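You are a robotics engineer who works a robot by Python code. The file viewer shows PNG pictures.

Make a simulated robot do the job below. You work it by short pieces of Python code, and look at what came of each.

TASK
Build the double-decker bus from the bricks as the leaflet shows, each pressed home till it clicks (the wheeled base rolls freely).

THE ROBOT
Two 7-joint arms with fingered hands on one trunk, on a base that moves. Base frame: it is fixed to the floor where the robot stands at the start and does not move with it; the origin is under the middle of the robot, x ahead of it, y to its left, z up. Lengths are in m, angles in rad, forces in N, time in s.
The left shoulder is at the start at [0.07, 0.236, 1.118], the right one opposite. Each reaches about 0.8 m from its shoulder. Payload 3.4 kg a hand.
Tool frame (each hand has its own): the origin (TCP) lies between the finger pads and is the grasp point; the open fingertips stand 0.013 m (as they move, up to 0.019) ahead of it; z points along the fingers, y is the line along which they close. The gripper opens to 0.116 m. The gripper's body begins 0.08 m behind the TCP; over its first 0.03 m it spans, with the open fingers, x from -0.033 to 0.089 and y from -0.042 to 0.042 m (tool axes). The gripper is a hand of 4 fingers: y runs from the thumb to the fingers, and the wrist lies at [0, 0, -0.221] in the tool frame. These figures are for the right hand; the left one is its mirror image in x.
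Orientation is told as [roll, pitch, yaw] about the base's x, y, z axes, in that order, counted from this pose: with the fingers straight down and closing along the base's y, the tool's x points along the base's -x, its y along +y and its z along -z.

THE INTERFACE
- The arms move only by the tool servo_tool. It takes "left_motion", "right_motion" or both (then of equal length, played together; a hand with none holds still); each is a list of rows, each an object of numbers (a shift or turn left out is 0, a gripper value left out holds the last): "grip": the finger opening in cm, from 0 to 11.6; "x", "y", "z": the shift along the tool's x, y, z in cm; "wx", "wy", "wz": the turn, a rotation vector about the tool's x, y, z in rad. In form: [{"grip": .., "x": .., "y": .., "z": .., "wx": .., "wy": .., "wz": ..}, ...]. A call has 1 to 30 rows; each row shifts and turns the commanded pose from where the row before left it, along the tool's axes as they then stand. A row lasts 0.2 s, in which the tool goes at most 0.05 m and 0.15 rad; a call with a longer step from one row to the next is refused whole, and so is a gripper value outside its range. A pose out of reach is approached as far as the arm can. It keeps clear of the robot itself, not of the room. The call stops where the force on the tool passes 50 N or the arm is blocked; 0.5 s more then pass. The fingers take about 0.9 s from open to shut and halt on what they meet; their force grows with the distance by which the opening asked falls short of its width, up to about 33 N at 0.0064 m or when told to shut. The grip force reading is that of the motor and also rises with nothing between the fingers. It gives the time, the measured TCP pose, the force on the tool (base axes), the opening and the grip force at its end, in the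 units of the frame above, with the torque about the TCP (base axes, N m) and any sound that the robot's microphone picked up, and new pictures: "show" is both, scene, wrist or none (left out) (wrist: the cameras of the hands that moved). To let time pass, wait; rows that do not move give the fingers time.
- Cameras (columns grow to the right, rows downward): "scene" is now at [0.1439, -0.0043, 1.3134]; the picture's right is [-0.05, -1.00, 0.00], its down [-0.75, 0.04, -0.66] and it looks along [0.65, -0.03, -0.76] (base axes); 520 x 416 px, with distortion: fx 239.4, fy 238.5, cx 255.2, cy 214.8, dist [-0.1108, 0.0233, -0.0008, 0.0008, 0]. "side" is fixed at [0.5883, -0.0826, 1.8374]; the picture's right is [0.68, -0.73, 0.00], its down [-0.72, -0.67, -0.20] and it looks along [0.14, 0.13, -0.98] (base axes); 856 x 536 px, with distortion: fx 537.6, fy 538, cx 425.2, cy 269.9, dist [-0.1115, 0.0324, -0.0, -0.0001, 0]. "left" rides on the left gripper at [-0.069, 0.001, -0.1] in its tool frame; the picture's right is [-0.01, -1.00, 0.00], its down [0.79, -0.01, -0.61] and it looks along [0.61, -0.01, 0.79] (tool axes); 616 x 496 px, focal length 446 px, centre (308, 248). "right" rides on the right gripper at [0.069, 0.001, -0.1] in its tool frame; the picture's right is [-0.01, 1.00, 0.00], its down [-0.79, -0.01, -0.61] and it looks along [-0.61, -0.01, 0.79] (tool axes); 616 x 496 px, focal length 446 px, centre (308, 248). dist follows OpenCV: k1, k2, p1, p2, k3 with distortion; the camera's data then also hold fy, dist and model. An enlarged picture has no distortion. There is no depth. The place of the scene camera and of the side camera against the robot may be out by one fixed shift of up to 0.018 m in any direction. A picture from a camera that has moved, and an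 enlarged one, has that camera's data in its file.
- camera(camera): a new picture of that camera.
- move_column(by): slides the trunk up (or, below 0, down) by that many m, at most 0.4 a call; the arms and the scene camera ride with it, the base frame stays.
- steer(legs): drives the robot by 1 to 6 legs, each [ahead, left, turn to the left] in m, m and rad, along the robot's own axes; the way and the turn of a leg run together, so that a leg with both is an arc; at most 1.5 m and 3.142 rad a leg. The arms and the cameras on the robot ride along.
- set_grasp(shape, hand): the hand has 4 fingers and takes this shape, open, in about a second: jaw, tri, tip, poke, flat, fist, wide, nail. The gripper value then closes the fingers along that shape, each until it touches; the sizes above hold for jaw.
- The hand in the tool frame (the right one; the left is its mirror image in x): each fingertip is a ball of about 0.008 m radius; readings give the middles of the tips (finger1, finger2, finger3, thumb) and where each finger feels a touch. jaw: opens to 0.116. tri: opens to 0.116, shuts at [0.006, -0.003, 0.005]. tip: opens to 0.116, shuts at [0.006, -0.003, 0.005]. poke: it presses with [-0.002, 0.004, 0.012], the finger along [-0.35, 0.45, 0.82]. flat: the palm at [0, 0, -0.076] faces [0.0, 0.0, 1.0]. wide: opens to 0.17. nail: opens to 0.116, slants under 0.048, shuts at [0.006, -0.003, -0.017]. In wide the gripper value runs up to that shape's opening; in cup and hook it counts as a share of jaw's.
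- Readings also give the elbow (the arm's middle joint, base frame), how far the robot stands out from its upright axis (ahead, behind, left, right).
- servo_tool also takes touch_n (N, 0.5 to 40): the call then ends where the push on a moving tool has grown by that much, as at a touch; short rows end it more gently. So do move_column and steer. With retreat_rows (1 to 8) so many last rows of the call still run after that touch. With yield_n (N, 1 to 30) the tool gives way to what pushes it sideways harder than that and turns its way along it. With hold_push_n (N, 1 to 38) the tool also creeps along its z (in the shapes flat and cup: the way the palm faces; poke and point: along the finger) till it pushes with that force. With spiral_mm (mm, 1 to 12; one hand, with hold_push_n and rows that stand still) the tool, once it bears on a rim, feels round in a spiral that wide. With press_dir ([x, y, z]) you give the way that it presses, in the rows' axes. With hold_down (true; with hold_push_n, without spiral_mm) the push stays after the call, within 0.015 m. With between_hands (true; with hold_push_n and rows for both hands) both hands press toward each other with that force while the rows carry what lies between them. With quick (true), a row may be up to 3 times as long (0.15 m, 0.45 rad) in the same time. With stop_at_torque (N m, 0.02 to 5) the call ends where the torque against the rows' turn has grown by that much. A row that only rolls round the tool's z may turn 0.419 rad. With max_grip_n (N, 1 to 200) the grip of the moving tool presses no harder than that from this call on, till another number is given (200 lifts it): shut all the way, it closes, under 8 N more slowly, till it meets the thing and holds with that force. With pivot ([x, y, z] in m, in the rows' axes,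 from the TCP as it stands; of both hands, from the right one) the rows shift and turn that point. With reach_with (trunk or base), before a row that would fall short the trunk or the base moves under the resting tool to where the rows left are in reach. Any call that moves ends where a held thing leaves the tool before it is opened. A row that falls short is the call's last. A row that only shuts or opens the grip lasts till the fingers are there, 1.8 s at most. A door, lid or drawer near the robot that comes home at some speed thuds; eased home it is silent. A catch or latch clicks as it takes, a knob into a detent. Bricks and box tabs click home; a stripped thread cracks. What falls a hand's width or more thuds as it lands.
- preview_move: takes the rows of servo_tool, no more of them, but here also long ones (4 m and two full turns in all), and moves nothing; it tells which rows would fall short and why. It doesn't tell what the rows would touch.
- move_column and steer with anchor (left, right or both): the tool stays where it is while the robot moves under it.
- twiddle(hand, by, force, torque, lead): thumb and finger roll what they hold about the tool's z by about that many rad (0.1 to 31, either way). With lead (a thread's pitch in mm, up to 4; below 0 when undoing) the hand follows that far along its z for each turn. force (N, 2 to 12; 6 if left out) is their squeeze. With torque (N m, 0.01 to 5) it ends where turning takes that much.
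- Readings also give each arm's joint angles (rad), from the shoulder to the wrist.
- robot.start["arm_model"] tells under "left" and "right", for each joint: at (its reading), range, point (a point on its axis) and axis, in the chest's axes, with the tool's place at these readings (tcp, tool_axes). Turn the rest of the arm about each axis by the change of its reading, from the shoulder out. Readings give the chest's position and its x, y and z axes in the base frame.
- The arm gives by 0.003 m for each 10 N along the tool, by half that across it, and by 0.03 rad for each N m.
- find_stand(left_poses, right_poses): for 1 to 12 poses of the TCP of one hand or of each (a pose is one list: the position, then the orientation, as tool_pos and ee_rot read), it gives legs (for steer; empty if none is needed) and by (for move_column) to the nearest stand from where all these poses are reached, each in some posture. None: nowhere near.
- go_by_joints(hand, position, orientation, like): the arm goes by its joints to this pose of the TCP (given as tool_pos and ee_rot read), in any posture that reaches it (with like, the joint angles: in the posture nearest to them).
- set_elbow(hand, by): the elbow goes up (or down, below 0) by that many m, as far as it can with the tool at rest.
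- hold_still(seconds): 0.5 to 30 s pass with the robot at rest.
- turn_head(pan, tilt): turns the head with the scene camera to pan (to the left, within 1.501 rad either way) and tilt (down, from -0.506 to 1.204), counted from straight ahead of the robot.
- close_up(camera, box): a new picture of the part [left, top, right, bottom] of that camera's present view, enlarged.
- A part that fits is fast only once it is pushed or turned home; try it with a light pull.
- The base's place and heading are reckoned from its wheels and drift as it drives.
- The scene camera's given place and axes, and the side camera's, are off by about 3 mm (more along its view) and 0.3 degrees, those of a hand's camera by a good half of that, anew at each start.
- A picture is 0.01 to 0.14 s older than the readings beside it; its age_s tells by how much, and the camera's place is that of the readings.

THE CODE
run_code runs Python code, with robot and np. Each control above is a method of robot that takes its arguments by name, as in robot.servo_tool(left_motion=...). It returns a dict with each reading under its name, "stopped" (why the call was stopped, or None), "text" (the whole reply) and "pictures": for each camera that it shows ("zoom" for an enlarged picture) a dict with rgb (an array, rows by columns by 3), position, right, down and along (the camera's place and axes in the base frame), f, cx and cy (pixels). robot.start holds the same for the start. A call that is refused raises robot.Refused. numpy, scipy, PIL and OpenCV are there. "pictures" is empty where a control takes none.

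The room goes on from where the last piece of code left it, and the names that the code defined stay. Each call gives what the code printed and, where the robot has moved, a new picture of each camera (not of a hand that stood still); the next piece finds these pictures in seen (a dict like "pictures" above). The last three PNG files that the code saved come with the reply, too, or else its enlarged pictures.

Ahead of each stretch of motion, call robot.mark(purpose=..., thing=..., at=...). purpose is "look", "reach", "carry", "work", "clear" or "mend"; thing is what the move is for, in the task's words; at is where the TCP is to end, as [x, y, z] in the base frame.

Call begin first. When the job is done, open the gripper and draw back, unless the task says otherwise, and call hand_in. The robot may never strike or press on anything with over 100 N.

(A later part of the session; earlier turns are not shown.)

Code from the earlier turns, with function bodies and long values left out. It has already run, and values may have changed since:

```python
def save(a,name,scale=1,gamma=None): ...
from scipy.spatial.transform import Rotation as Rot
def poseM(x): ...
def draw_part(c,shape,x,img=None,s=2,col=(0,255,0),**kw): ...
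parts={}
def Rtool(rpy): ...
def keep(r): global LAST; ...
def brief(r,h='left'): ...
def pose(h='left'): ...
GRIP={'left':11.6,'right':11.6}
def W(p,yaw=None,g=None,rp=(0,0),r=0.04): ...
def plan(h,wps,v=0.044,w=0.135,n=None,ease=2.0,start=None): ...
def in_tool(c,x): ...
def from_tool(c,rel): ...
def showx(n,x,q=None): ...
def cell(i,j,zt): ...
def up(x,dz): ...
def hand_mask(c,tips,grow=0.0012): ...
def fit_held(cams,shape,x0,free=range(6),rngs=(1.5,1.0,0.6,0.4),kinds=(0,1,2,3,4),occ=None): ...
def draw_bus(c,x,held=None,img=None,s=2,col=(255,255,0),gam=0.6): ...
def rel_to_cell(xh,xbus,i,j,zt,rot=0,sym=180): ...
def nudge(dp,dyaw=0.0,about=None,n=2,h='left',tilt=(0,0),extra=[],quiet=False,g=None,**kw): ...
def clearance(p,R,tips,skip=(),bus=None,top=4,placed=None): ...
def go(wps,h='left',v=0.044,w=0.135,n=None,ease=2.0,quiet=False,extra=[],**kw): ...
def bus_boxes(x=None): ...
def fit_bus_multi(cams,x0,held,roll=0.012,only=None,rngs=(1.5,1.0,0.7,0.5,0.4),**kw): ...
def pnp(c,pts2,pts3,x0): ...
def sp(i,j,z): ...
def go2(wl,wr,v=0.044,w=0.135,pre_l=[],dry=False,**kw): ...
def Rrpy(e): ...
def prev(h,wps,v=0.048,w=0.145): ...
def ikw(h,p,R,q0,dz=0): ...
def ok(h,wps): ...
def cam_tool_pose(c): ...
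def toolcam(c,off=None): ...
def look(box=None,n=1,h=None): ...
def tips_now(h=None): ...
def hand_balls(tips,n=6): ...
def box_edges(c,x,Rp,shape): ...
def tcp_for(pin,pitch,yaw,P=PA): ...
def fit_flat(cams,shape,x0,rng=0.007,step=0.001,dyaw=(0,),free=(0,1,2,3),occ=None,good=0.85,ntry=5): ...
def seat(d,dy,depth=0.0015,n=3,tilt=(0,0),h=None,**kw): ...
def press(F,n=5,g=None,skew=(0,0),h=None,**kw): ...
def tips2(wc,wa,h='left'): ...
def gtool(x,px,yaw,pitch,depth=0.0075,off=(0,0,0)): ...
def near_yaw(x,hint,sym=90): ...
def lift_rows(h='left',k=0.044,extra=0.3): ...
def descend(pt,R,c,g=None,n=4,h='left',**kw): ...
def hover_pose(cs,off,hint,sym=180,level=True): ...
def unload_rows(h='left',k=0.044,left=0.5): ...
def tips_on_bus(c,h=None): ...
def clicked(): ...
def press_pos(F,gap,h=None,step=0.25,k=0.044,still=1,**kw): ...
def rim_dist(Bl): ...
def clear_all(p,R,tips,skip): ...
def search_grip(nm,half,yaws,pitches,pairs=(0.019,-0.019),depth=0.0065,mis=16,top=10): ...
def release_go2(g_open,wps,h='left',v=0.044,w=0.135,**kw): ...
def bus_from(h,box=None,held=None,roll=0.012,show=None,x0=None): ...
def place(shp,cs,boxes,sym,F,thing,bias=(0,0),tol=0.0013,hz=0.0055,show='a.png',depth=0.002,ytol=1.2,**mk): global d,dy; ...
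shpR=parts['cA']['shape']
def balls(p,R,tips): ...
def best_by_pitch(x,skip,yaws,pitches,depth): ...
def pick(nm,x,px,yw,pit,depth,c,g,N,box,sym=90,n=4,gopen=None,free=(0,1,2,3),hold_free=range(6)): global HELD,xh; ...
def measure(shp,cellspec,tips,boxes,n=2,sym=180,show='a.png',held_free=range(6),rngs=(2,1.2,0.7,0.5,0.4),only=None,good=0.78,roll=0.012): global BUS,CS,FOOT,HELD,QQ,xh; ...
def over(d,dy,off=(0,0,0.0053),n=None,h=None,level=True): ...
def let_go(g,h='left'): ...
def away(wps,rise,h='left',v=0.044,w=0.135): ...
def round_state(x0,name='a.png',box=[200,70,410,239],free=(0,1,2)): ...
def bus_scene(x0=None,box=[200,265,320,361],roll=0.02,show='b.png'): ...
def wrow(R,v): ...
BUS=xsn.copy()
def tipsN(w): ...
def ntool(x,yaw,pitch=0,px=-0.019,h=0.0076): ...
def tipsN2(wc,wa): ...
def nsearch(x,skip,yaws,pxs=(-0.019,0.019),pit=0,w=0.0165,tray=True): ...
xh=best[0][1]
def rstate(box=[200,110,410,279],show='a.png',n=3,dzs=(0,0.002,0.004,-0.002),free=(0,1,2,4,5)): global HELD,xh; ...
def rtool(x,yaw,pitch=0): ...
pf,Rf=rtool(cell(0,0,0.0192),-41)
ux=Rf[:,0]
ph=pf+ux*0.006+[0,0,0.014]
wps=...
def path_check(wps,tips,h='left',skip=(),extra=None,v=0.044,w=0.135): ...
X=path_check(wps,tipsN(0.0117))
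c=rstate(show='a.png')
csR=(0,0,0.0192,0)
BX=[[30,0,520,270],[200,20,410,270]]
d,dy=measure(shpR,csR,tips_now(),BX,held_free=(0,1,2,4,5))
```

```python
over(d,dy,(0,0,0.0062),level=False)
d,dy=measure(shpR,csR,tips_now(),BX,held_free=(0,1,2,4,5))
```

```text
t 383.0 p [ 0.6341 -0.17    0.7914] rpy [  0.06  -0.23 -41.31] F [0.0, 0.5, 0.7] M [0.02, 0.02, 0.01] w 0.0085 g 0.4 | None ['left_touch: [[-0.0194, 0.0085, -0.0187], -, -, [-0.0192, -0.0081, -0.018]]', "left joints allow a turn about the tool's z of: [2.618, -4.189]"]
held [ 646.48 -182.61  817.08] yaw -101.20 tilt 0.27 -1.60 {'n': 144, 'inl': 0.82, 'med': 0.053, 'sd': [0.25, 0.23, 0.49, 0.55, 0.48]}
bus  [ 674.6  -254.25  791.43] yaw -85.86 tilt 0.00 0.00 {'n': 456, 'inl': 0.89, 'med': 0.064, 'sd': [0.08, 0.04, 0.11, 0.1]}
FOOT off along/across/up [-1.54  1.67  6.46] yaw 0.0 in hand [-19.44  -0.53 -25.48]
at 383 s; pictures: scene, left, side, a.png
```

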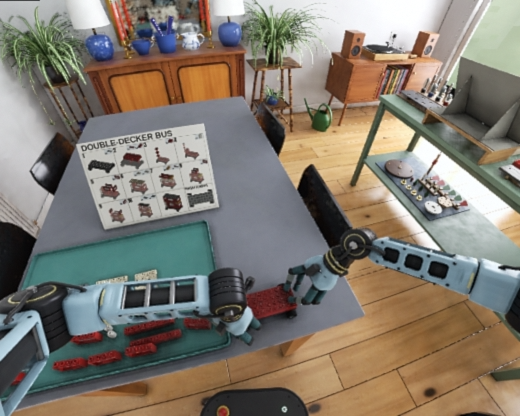

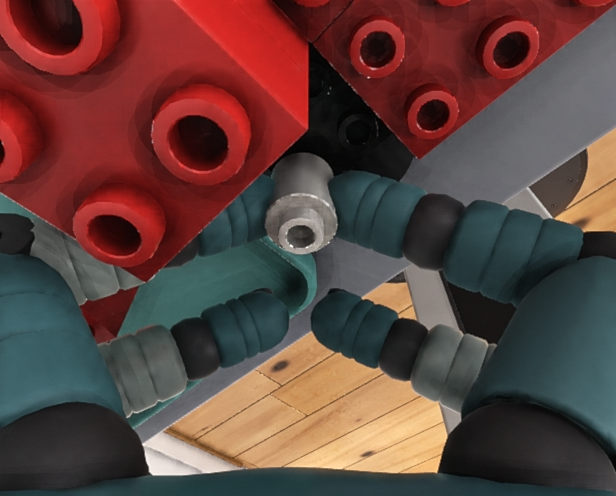

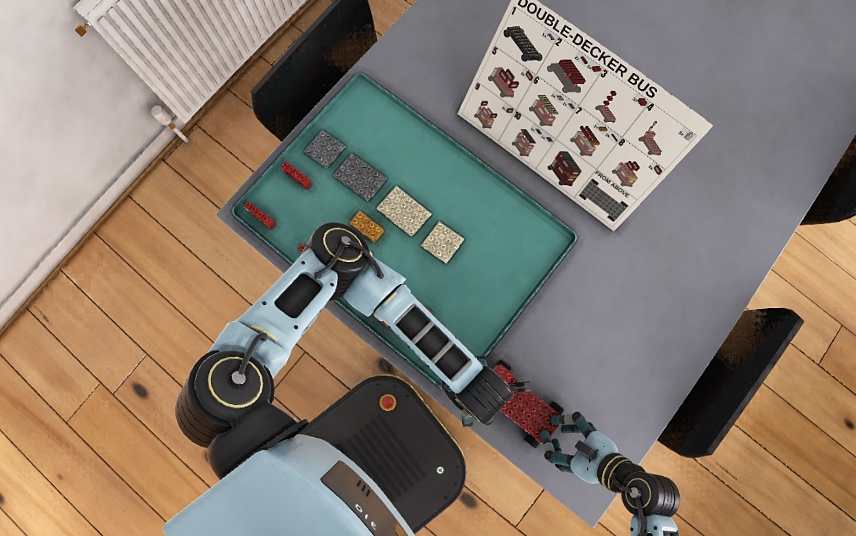

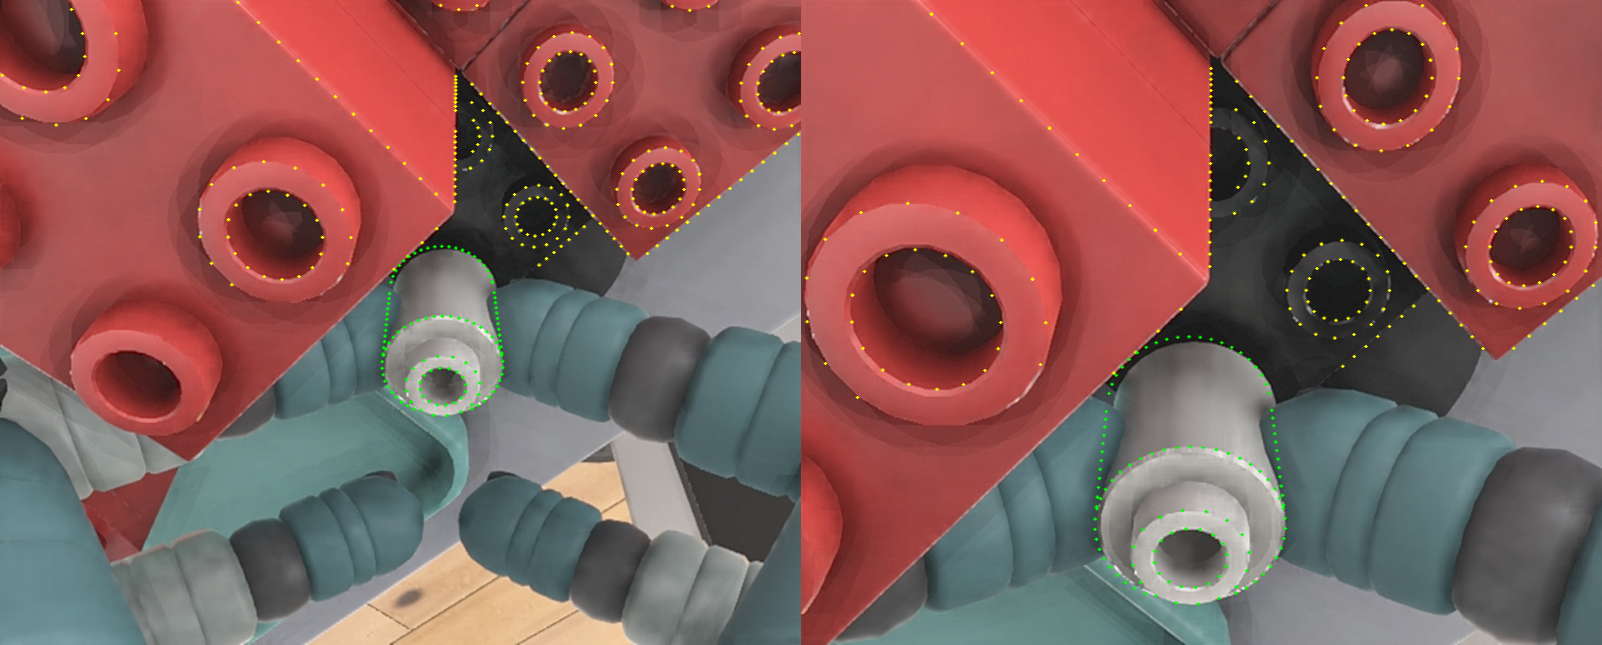

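```python
Rh=Rot.from_rotvec([0,0,0]).as_matrix()
def fixed_round(t,axis):
    z=np.array(axis,float); z/=np.linalg.norm(z); x=np.array([1.,0,0]); x-=z*(x@z); x/=np.linalg.norm(x)
    return np.array(t,float),np.stack([x,np.cross(z,x),z],1)
HELD=fixed_round([-0.0188,-0.0006,-0.02462],[0.001,0.006,-1])
def measureR(cs,boxes=None,show='a.png',free=(0,1)):
    global BUS,xh,CS,FOOT
    CS=[look(b,2) for b in (boxes or BX)]
    for c in CS: c['mask']=hand_mask(c,tips_now(),0.0003)
    x0=from_tool(CS[0],HELD)
    xh,q=fit_held(CS,shpR,x0,free=free,rngs=(0.9,0.6,0.4),occ=bus_boxes(),kinds=(0,1,2)); showx('held',xh,q); print('   shift',((xh-x0)[:3]*1000).round(2))
    BUS,q2=fit_bus_multi(CS,BUS,(shpR,xh),rngs=(2,1.2,0.7,0.5,0.4),roll=0.004); showx('bus ',BUS,q2)
    R,t=poseM(xh); FOOT=t-R[:,2]*0.0192; xf=xh.copy(); xf[:3]=FOOT+[0,0,0.0192]
    d,_=rel_to_cell(xf,BUS,*cs); print('FOOT off along/across/up',(d*1000).round(2))
    if show: save(np.hstack([draw_bus(c,BUS,(shpR,xh),s=1.3) for c in CS]),show)
    return d
d=measureR(csR)
```

```text
held [ 645.96 -182.22  816.22] yaw 138.75 tilt -0.32 -0.09 {'n': 130, 'inl': 0.92, 'med': 0.049, 'sd': [0.06, 0.06]}
   shift [-0.    0.02  0.  ]
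bus  [ 674.6  -254.25  791.43] yaw -85.86 tilt 0.00 0.00 {'n': 461, 'inl': 0.9, 'med': 0.062, 'sd': [0.08, 0.04, 0.11, 0.1]}
FOOT off along/across/up [-1.81  0.66  5.6 ]
at 383 s; pictures: a.png
```

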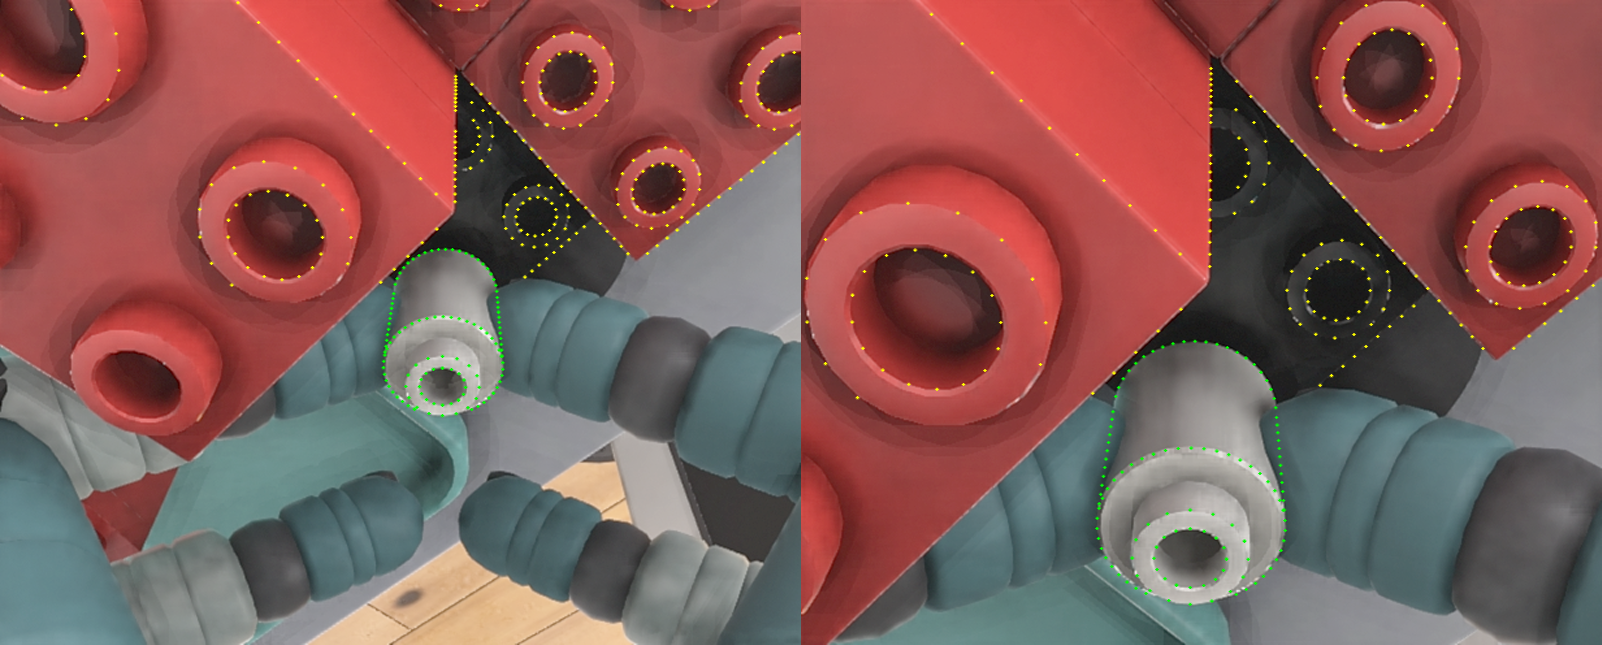

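```python
Rb,_=poseM(BUS)
nudge(-Rb@(d-np.array([0,0,0.0052])),n=2)
d=measureR(csR)
```

```text
t 383.8 p [ 0.6312 -0.1714  0.791 ] rpy [  0.11  -0.23 -41.31] F [0.2, 0.1, -0.1] M [0.01, -0.02, -0.03] w 0.0085 g 0.9 | None ['left_touch: [[-0.0195, 0.0075, -0.0176], -, -, [-0.0193, -0.0083, -0.0178]]', "left joints allow a turn about the tool's z of: [2.618, -4.189]"]
held [ 646.64 -182.47  815.32] yaw 138.73 tilt -0.28 -0.13 {'n': 130, 'inl': 0.9, 'med': 0.056, 'sd': [0.06, 0.06]}
   shift [0.01 0.   0.  ]
bus  [ 676.28 -252.92  790.69] yaw -85.81 tilt 0.00 0.00 {'n': 471, 'inl': 0.9, 'med': 0.067, 'sd': [0.08, 0.05, 0.11, 0.1]}
FOOT off along/across/up [-0.34 -0.37  5.42]
at 384 s; pictures: scene, side, a.png
```

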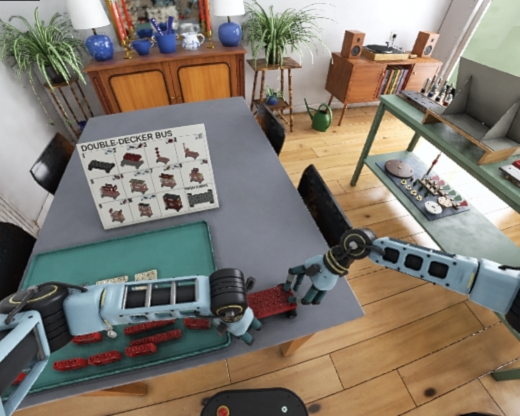

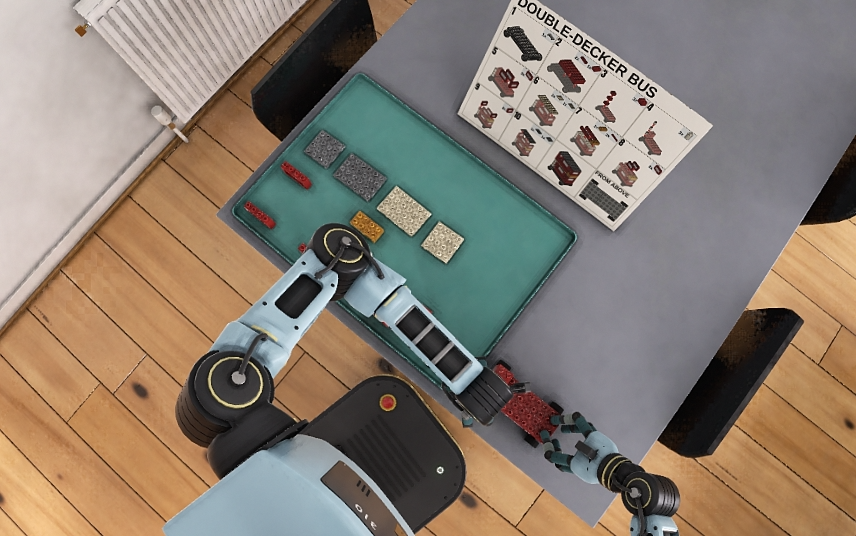

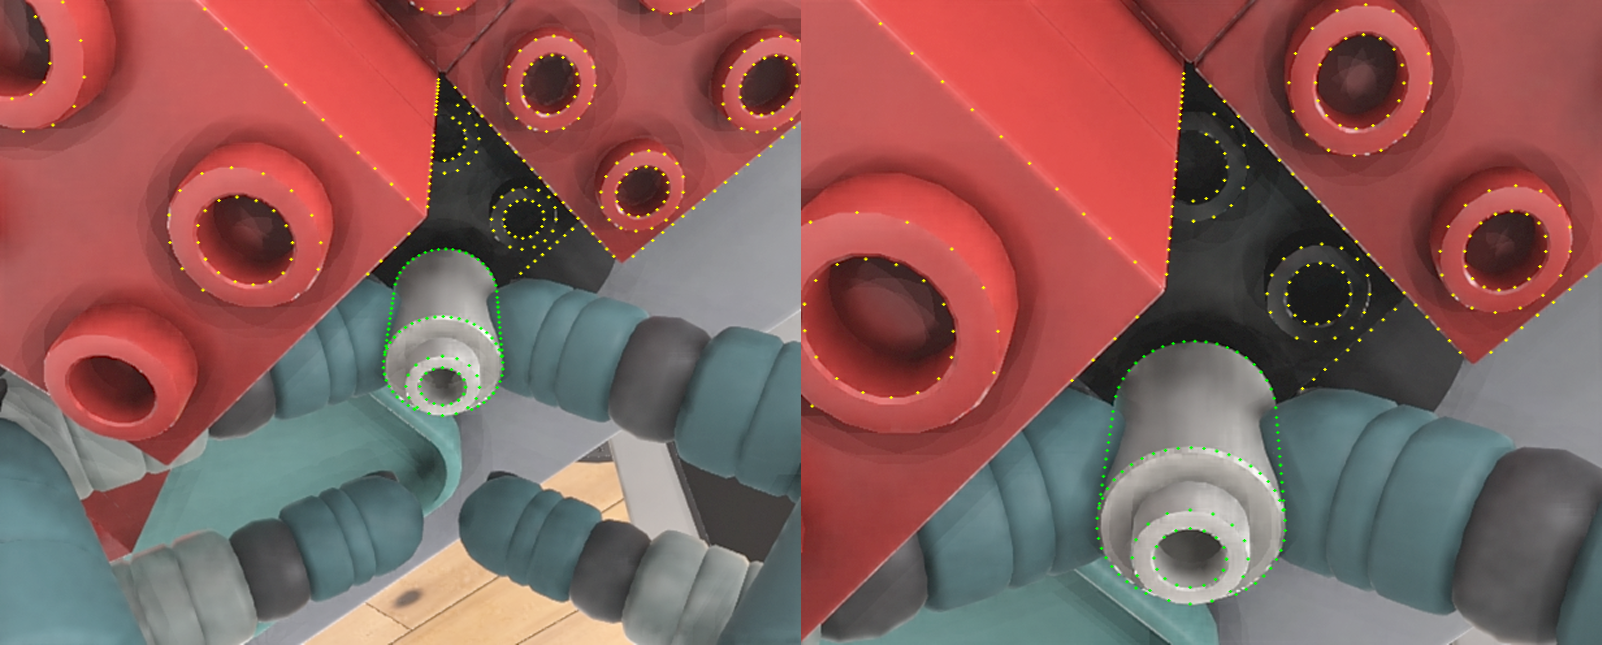

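```python
robot.mark(purpose='work',thing='press the white round brick home',at=list(map(float,pose('left')[0]-[0,0,d[2]])))
Rb,_=poseM(BUS); p,R=pose('left')
lat=-Rb@np.array([d[0],d[1],0])
rows=[wrow(R,lat+[0,0,-0.0005]),dict(z=0.0)]+[wrow(R,[0,0,-(d[2]-0.0005-0.0026)/3])]*3+[dict(z=0.0)]*2
r=keep(robot.servo_tool(left_motion=rows)); brief(r)
d=measureR(csR,free=(0,1,2,4,5)); print(in_tool(CS[0],xh)[0]*1000)
```

```text
t 385.8 p [ 0.6336 -0.1711  0.7886] rpy [  0.06  -0.23 -41.31] F [-0.2, -0.2, -0.3] M [0.02, 0.01, -0.03] w 0.0082 g 1.0 | None ['left_mean force: [0.35, -0.25, 0.7]', 'left_touch: [[-0.0194, 0.0068, -0.0179], -, -, [-0.0192, -0.0084, -0.0171]]', "left joints allow a turn about the tool's z of: [2.618, -4.189]"]
held [ 646.58 -185.57  815.49] yaw 138.66 tilt 3.31 1.91 {'n': 131, 'inl': 0.93, 'med': 0.041, 'sd': [0.39, 0.37, 0.72, 1.03, 1.0]}
   shift [ 0.8  -1.04  1.29]
bus  [ 674.43 -254.37  792.25] yaw -85.89 tilt 0.00 0.00 {'n': 448, 'inl': 0.92, 'med': 0.063, 'sd': [0.08, 0.05, 0.11, 0.11]}
FOOT off along/across/up [0.23 0.6  4.08]
[-20.08955877  -0.84808528 -25.90078126]
at 386 s; pictures: scene, side, a.png
```

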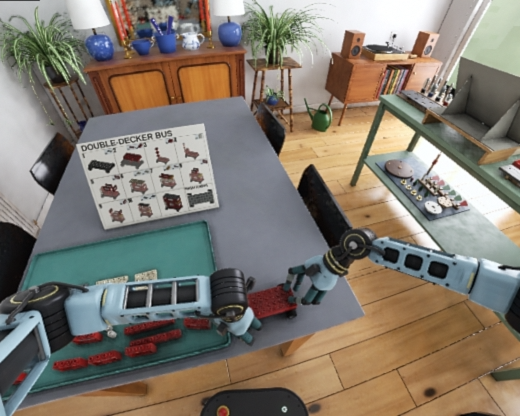

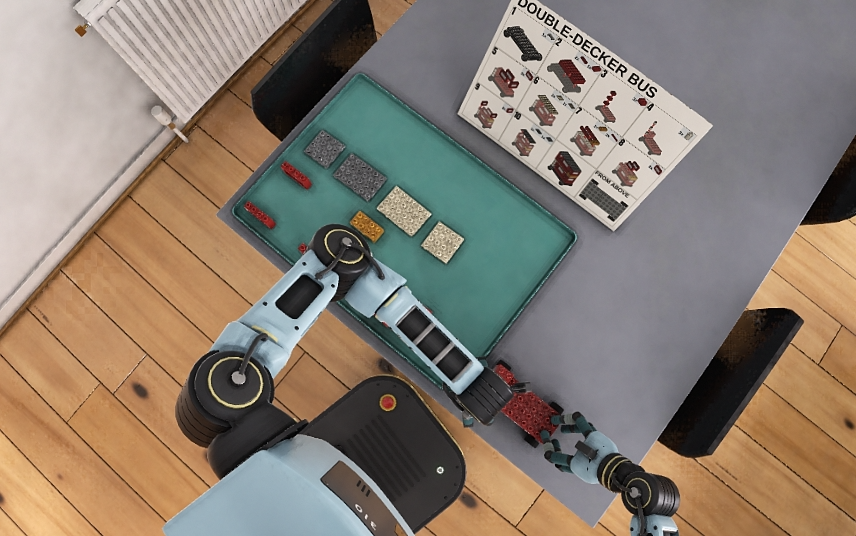

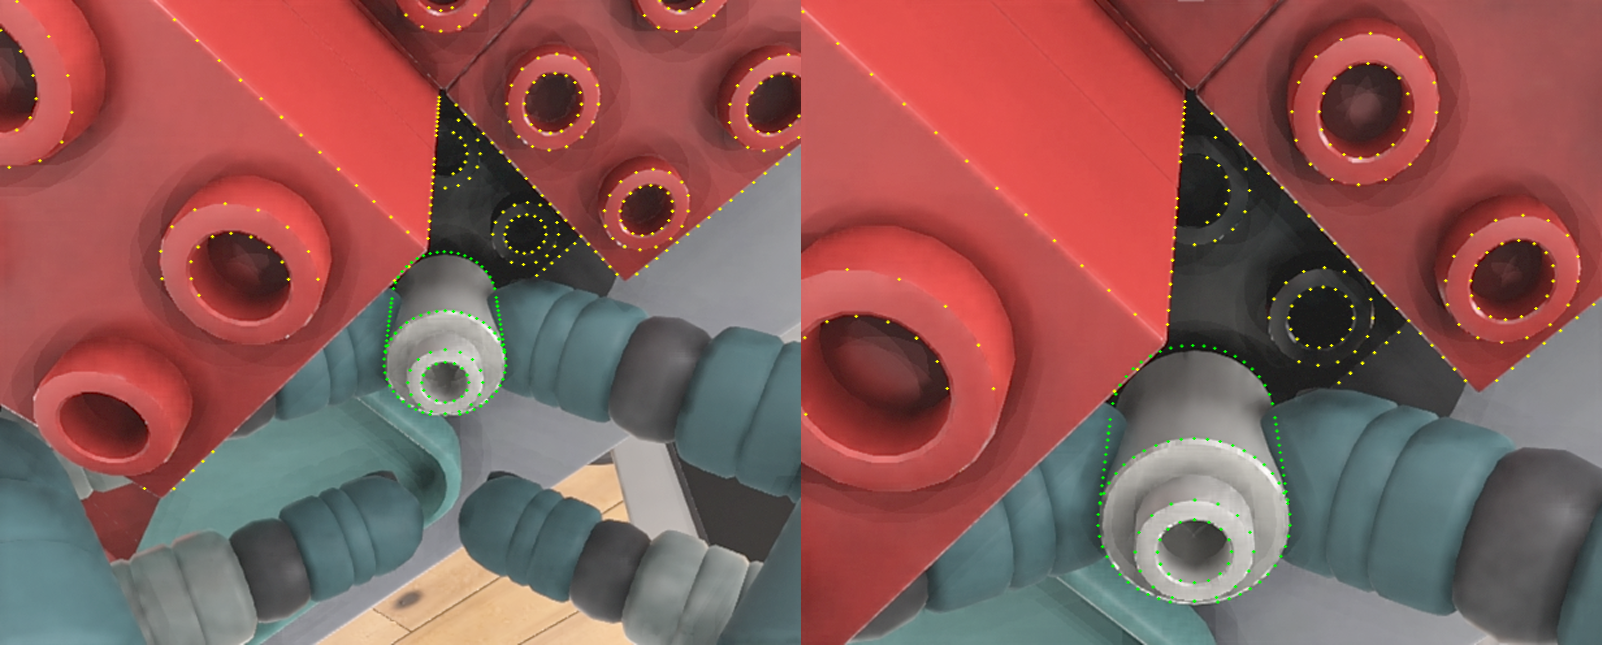

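```python
def lean(x0,box=[240,125,365,270],show='a.png'):
    c=look(box,4); c['mask']=hand_mask(c,tips_now(),0.0003); best=None
    pc,Rc=cam_tool_pose(c); dp=c['position']-CS[0]['position']
    for tl in (0,1.5,-1.5,3,-3):
        y=x0.copy(); y[:3]+=dp; y[4:6]+=Rc[:2,1]*np.radians(tl)
        x,q=fit_held([c],shpR,y,free=(0,1,2,4,5),rngs=(0.5,0.35,0.25),occ=bus_boxes())
        if best is None or q['inl']>best[1]['inl']: best=(x,q)
    x,q=best; showx('round',x,q); t,Rr=in_tool(c,x); print('  in tool',(t*1000).round(2),Rr[:,2].round(3))
    if show: save(draw_part(c,shpR,x,s=1.3),show)
    x=x.copy(); x[:3]-=dp
    R,t=poseM(x); F=t-R[:,2]*0.0192; Rb,tb=poseM(BUS); c0=cell(*csR[:3])[:3]
    print('  foot',(Rb.T@(F+[0,0,0.0192]-c0)*1000).round(2),'top',(Rb.T@(t-c0)*1000).round(2))
    return x
x=lean(xh)
```

```text
round [ 645.94 -185.01  814.4 ] yaw 138.66 tilt 3.37 2.79 {'n': 78, 'inl': 0.99, 'med': 0.034, 'sd': [0.43, 0.39, 0.8, 0.64, 0.95]}
  in tool [-19.24  -0.86 -24.82] [-0.08  -0.008 -0.997]
  foot [-0.42 -0.29  3.01] top [0.78 0.56 2.95]
at 386 s; pictures: a.png
```

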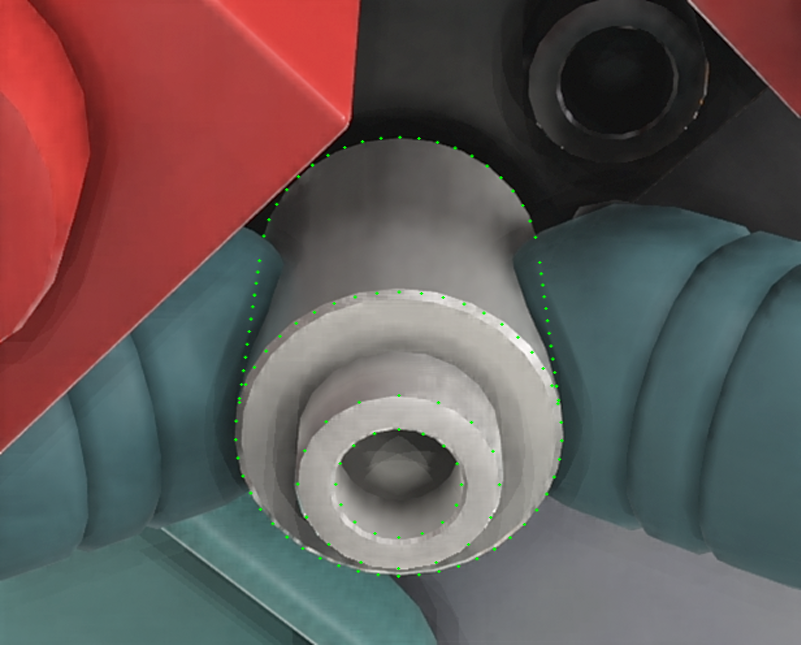

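```python
Rb,_=poseM(BUS); p,R=pose('left')
lat=-Rb@np.array([0.0008,0.0006,0])
rows=[wrow(R,lat),dict(z=0.0),dict(grip=0.55)]+[wrow(R,[0,0,-0.0011])]*4+[dict(z=0.0)]*2
r=keep(robot.servo_tool(left_motion=rows,max_grip_n=3)); GRIP['left']=0.55; brief(r); print(clicked(),tips_now())
d=measureR(csR,free=(0,1,2,4,5),show='b.png'); x=lean(xh)
```

```text
t 387.9 p [ 0.6324 -0.1713  0.7841] rpy [  0.11  -0.34 -41.31] F [-0.9, -0.6, 2.6] M [-0.04, -0.04, -0.04] w 0.007 g 3.1 | None ['left_mean force: [-0.95, -0.52, 3.31]', 'left_touch: [[-0.0186, 0.0068, -0.0158], -, -, [-0.0191, -0.0089, -0.0158]]', "left joints allow a turn about the tool's z of: [2.618, -4.189]"]
False [[-0.0186, 0.0112, -0.0175], [0.0189, 0.0096, -0.0186], [0.0191, -0.0096, -0.0191], [-0.0191, -0.0108, -0.0183]]
held [ 645.38 -182.95  810.22] yaw 138.68 tilt 1.72 1.92 {'n': 96, 'inl': 0.61, 'med': 0.106, 'sd': [1.18, 1.12, 2.08, 1.88, 2.62]}
   shift [0.1  0.21 0.42]
bus  [ 674.77 -253.26  791.95] yaw -85.87 tilt 0.00 0.00 {'n': 429, 'inl': 0.92, 'med': 0.058, 'sd': [0.08, 0.04, 0.11, 0.1]}
FOOT off along/across/up [-0.86 -0.85 -0.91]
round [ 645.52 -183.14  810.66] yaw 138.68 tilt 0.87 2.94 {'n': 54, 'inl': 0.83, 'med': 0.059, 'sd': [1.71, 1.63, 3.05, 2.81, 2.81]}
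  in tool [-18.97  -0.42 -25.48] [-0.053  0.026 -0.998]
  foot [-0.41 -1.09 -0.47] top [-0.04 -0.13 -0.49]
at 388 s; pictures: scene, left, side, b.png, a.png
```

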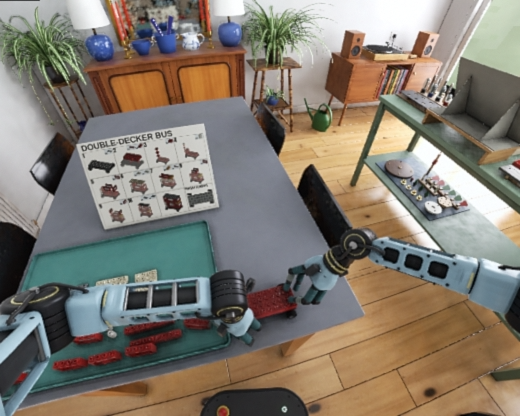

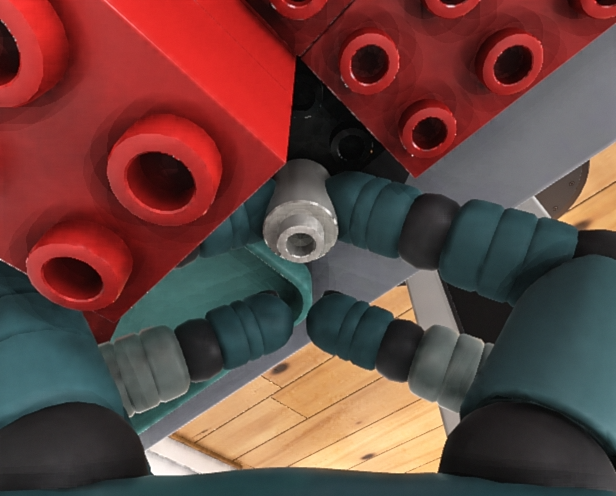

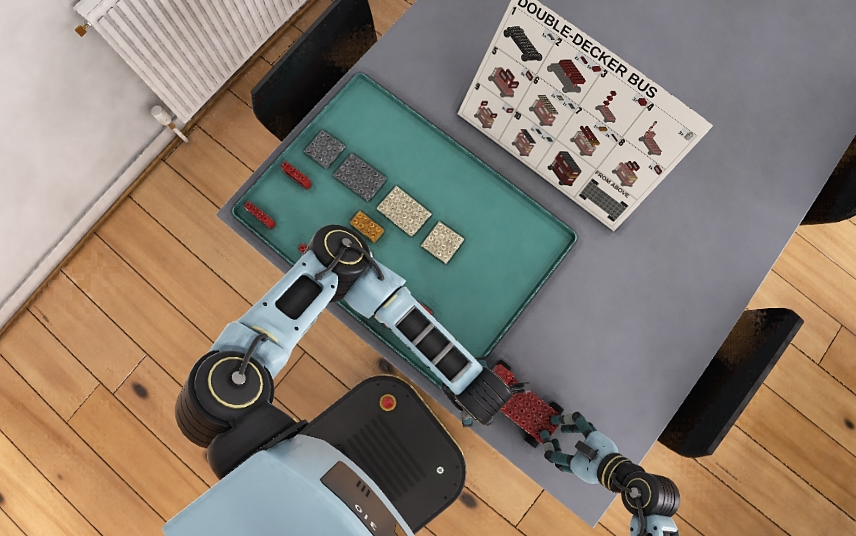

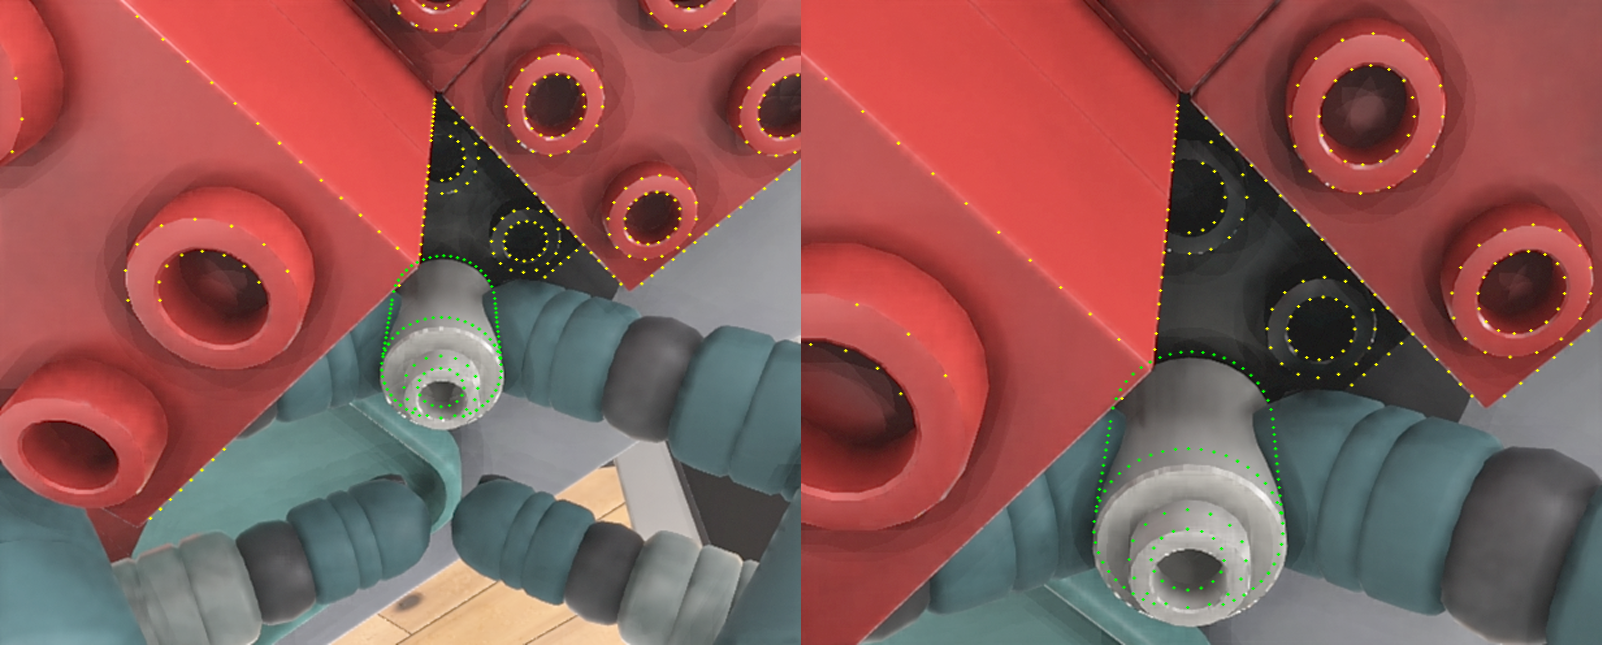

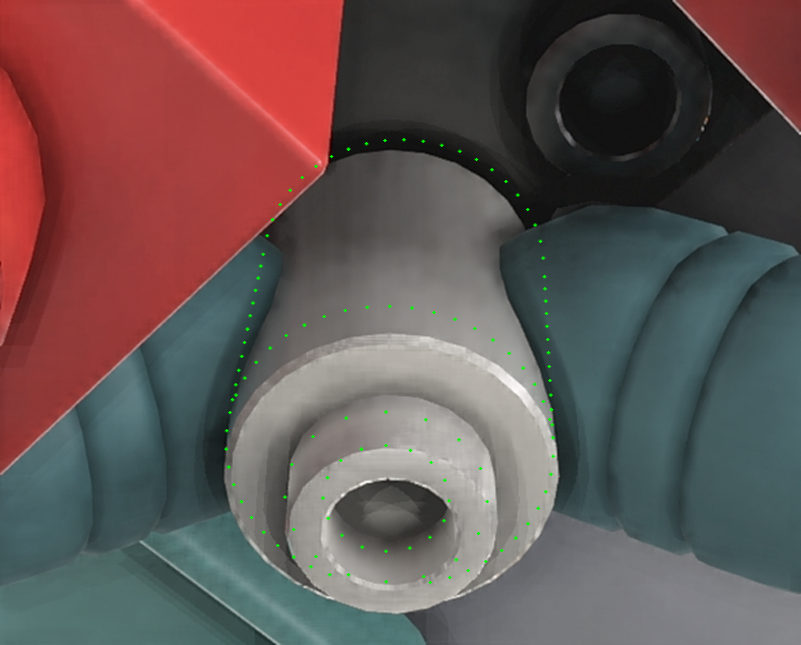

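```python
def on_stud(cs,box=[240,125,365,280],show='a.png',dzs=(0.003,0.002,0.001,0,0.004),boxes=None):
    global BUS,CS,xh
    CS=[look(b,2) for b in (boxes or BX)]
    for c in CS: c['mask']=hand_mask(c,tips_now(),0.0003)
    BUS,q2=fit_bus_multi(CS,BUS,(shpR,up(cell(*cs[:3]),0.002)),rngs=(2,1.2,0.7,0.5,0.4),roll=0.004); showx('bus ',BUS,q2)
    c=look(box,4); c['mask']=hand_mask(c,tips_now(),0.0003); out=[]
    dp=c['position']-CS[0]['position']; c['position']=c['position']-dp; c['pos0']=c['pos0']-dp
    for dz in dzs:
        x,q=fit_held([c],shpR,up(cell(*cs[:3]),dz),free=(0,1,2,4,5),rngs=(0.9,0.6,0.35,0.25),occ=bus_boxes()); out.append((q['inl']*min(1,q['n']/60),x,q))
    out.sort(key=lambda o:-o[0]); _,x,q=out[0]; xh=x; showx('round',x,q); t,Rr=in_tool(c,x); print('  in tool',(t*1000).round(2),Rr[:,2].round(3))
    if show: save(draw_part(c,shpR,x,s=1.3),show)
    R,t=poseM(x); F=t-R[:,2]*0.0192; Rb,tb=poseM(BUS); c0=cell(*cs[:3])[:3]; f=Rb.T@(F+[0,0,0.0192]-c0); tp=Rb.T@(t-c0)
    v=Rb.T@(t-c['position']); v/=v[2]; s=-(f[:2]@v[:2])/(v[:2]@v[:2])
    print('  foot',(f*1000).round(2),'top',(tp*1000).round(2),'| if foot centred: foot',((f+s*v)*1000).round(2),'top',((tp+s*v)*1000).round(2))
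    return f+s*v,tp+s*v
f,tp=on_stud(csR)
```

```text
bus  [ 674.77 -253.26  791.95] yaw -85.87 tilt 0.00 0.00 {'n': 426, 'inl': 0.91, 'med': 0.058, 'sd': [0.08, 0.04, 0.11, 0.1]}
round [ 645.12 -182.94  812.39] yaw -85.87 tilt 0.82 -0.29 {'n': 74, 'inl': 0.93, 'med': 0.035, 'sd': [0.38, 0.36, 0.71, 0.66, 0.87]}
  in tool [-18.54  -0.53 -27.22] [-0.01 -0.01 -1.  ]
  foot [-0.54 -0.39  1.25] top [-0.28 -0.51  1.24] | if foot centred: foot [-0.06  0.06  2.19] top [ 0.21 -0.05  2.19]
at 388 s; pictures: a.png
```

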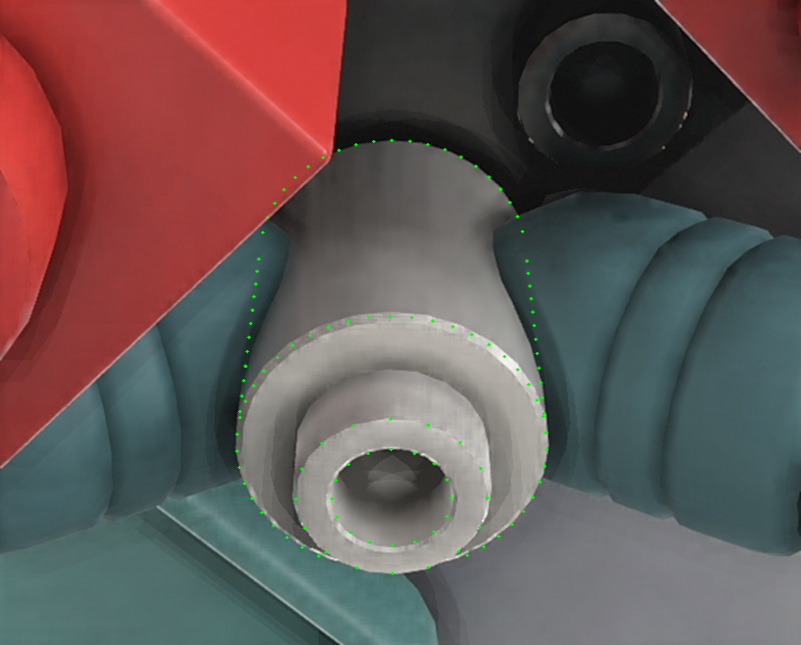

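```python
robot.mark(purpose='work',thing='press the white round brick home from above',at=list(map(float,pose('left')[0]+[0,0,0.018])))
r=let_go(1.6)
```

```text
t 389.3 p [ 0.6327 -0.1711  0.7852] rpy [  0.11  -0.23 -41.31] F [0.3, 0.0, 0.3] M [0.01, 0.05, 0.04] w 0.016 g 0.1 | None ["left joints allow a turn about the tool's z of: [2.618, -4.189]"]
   rows 2 tips [[-0.0188, 0.015, -0.0178], [0.0193, 0.0146, -0.0172], [0.0188, -0.015, -0.0179], [-0.0197, -0.0157, -0.0181]] touch None
at 389 s; pictures: scene, left, side
```

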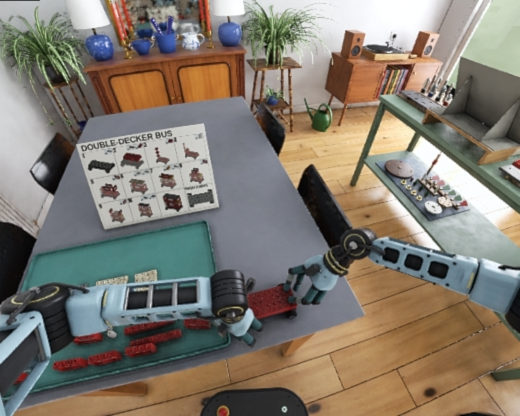

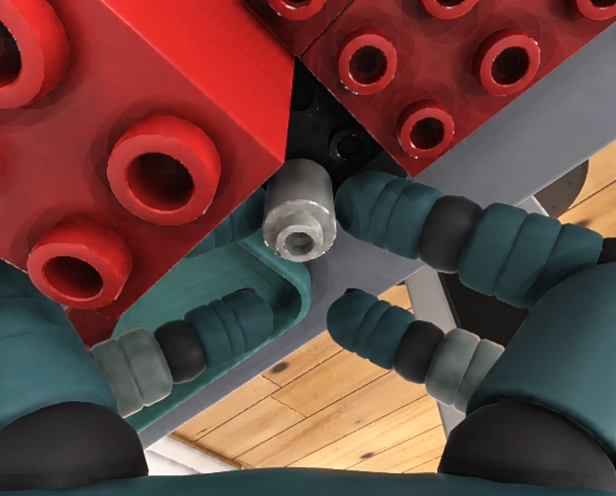

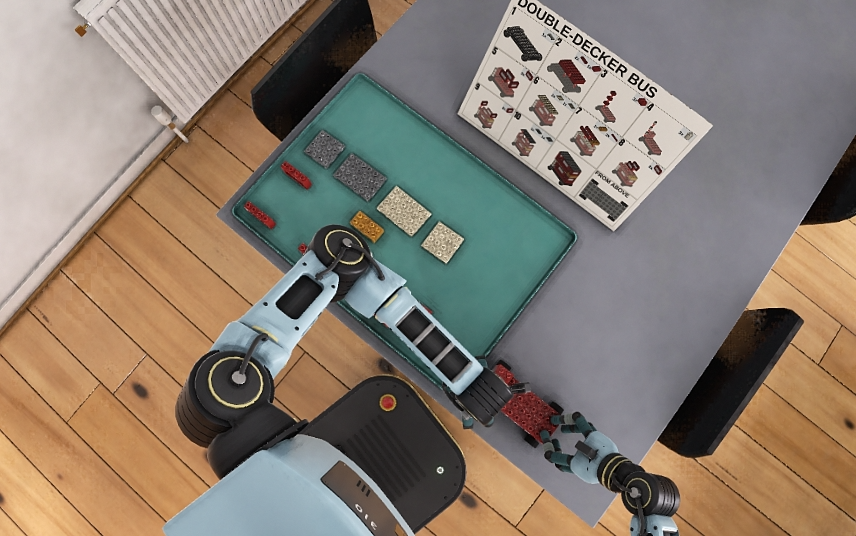

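```python
p,R=pose('left')
rows=[wrow(R,[0,0,0.0235*f]) for f in (0.15,0.35,0.35,0.15)]
r=keep(robot.servo_tool(left_motion=rows)); brief(r)
f,tp=on_stud(csR,box=[230,90,370,240],dzs=(0.002,0.003,0.001))
```

```text
t 390.5 p [ 0.6313 -0.1703  0.8084] rpy [  0.11  -0.23 -41.31] F [-0.3, 0.6, 0.1] M [0.0, 0.01, 0.02] w 0.0157 g 0.1 | None ["left joints allow a turn about the tool's z of: [2.618, -4.189]"]
bus  [ 675.59 -254.32  791.71] yaw -85.96 tilt 0.00 0.00 {'n': 571, 'inl': 0.88, 'med': 0.079, 'sd': [0.07, 0.04, 0.09, 0.07]}
round [ 646.39 -184.33  812.65] yaw -85.96 tilt 1.01 0.29 {'n': 137, 'inl': 0.96, 'med': 0.042, 'sd': [0.24, 0.23, 0.63, 0.45, 0.48]}
  in tool [-19.32  -0.19  -4.08] [-0.02  -0.009 -1.   ]
  foot [-0.22 -0.26  1.74] top [ 0.12 -0.19  1.73] | if foot centred: foot [ 0.03 -0.03  2.37] top [0.37 0.04 2.37]
at 391 s; pictures: scene, left, side, a.png
```

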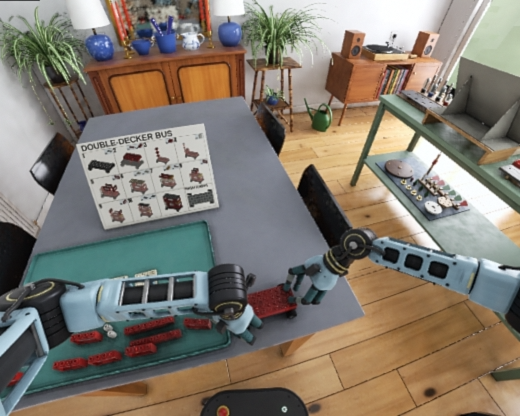

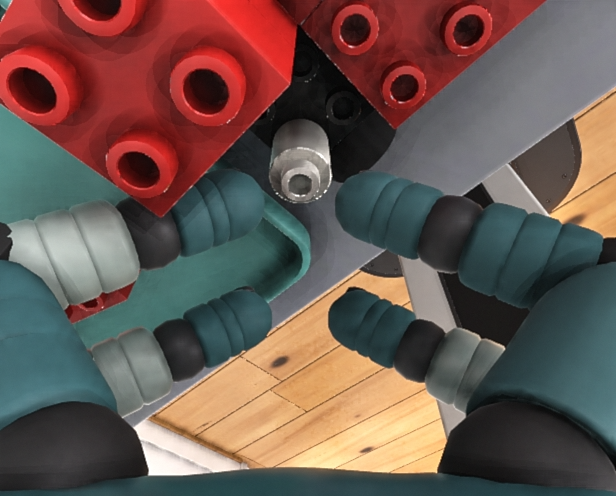

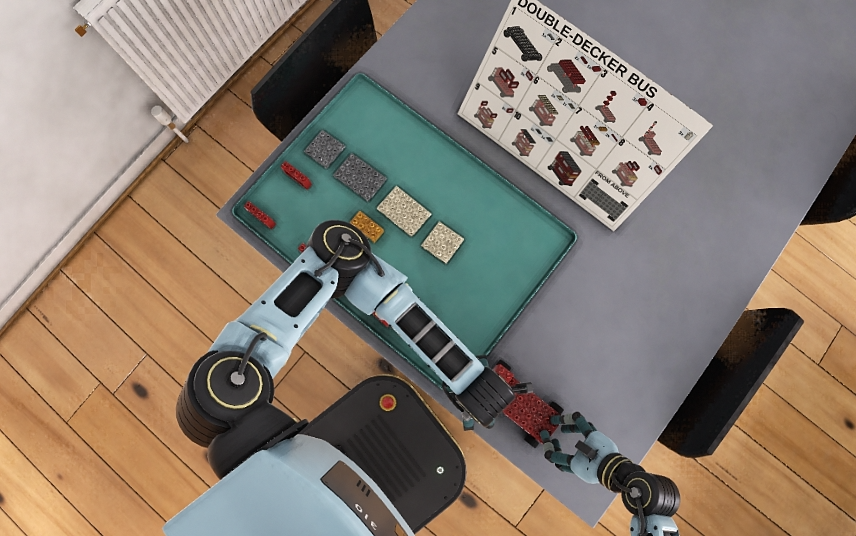

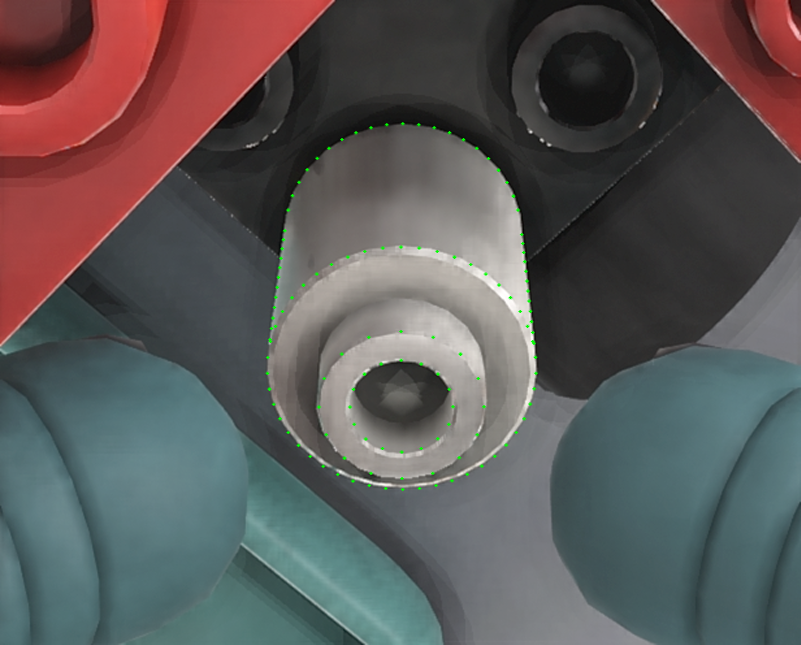

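```python
p,R=pose('left')
rows=[dict(grip=0.45)]+[wrow(R,[0,0,-v]) for v in (0.002,0.002,0.0015,0.0013,0.0013,0.0012)]+[dict(z=0.0)]*2
r=keep(robot.servo_tool(left_motion=rows,max_grip_n=8)); GRIP['left']=0.45; brief(r); print(clicked(),tips_now())
f,tp=on_stud(csR,box=[230,90,370,240],dzs=(0,0.001,0.002))
```

```text
t 393.3 p [ 0.6327 -0.1715  0.8021] rpy [  0.    -0.46 -41.31] F [-1.1, 1.3, 7.0] M [-0.17, -0.09, 0.01] w 0.0051 g 0.1 | None ['left_mean force: [-1.49, 0.49, 6.11]', 'left_touch: [[-0.0187, 0.0069, -0.0102], -, -, [-0.0219, -0.0062, -0.0097]]', "left joints allow a turn about the tool's z of: [2.618, -4.189]", 'heard: click']
True [[-0.019, 0.0115, -0.0177], [0.0196, 0.0099, -0.018], [0.0191, -0.0117, -0.0181], [-0.0183, -0.0093, -0.0188]]
bus  [ 675.04 -255.98  791.28] yaw -85.94 tilt 0.00 0.00 {'n': 538, 'inl': 0.89, 'med': 0.076, 'sd': [0.07, 0.04, 0.09, 0.08]}
round [ 645.97 -185.93  810.14] yaw -85.94 tilt -0.65 -1.09 {'n': 71, 'inl': 0.92, 'med': 0.043, 'sd': [0.35, 0.35, 0.95, 1.09, 1.11]}
  in tool [-19.11  -0.32  -8.5 ] [ 0.013 -0.003 -1.   ]
  foot [ 0.32  0.3  -0.34] top [ 0.07 -0.05 -0.34] | if foot centred: foot [-0.    0.   -1.13] top [-0.25 -0.35 -1.13]
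at 393 s; pictures: scene, left, side, a.png
```

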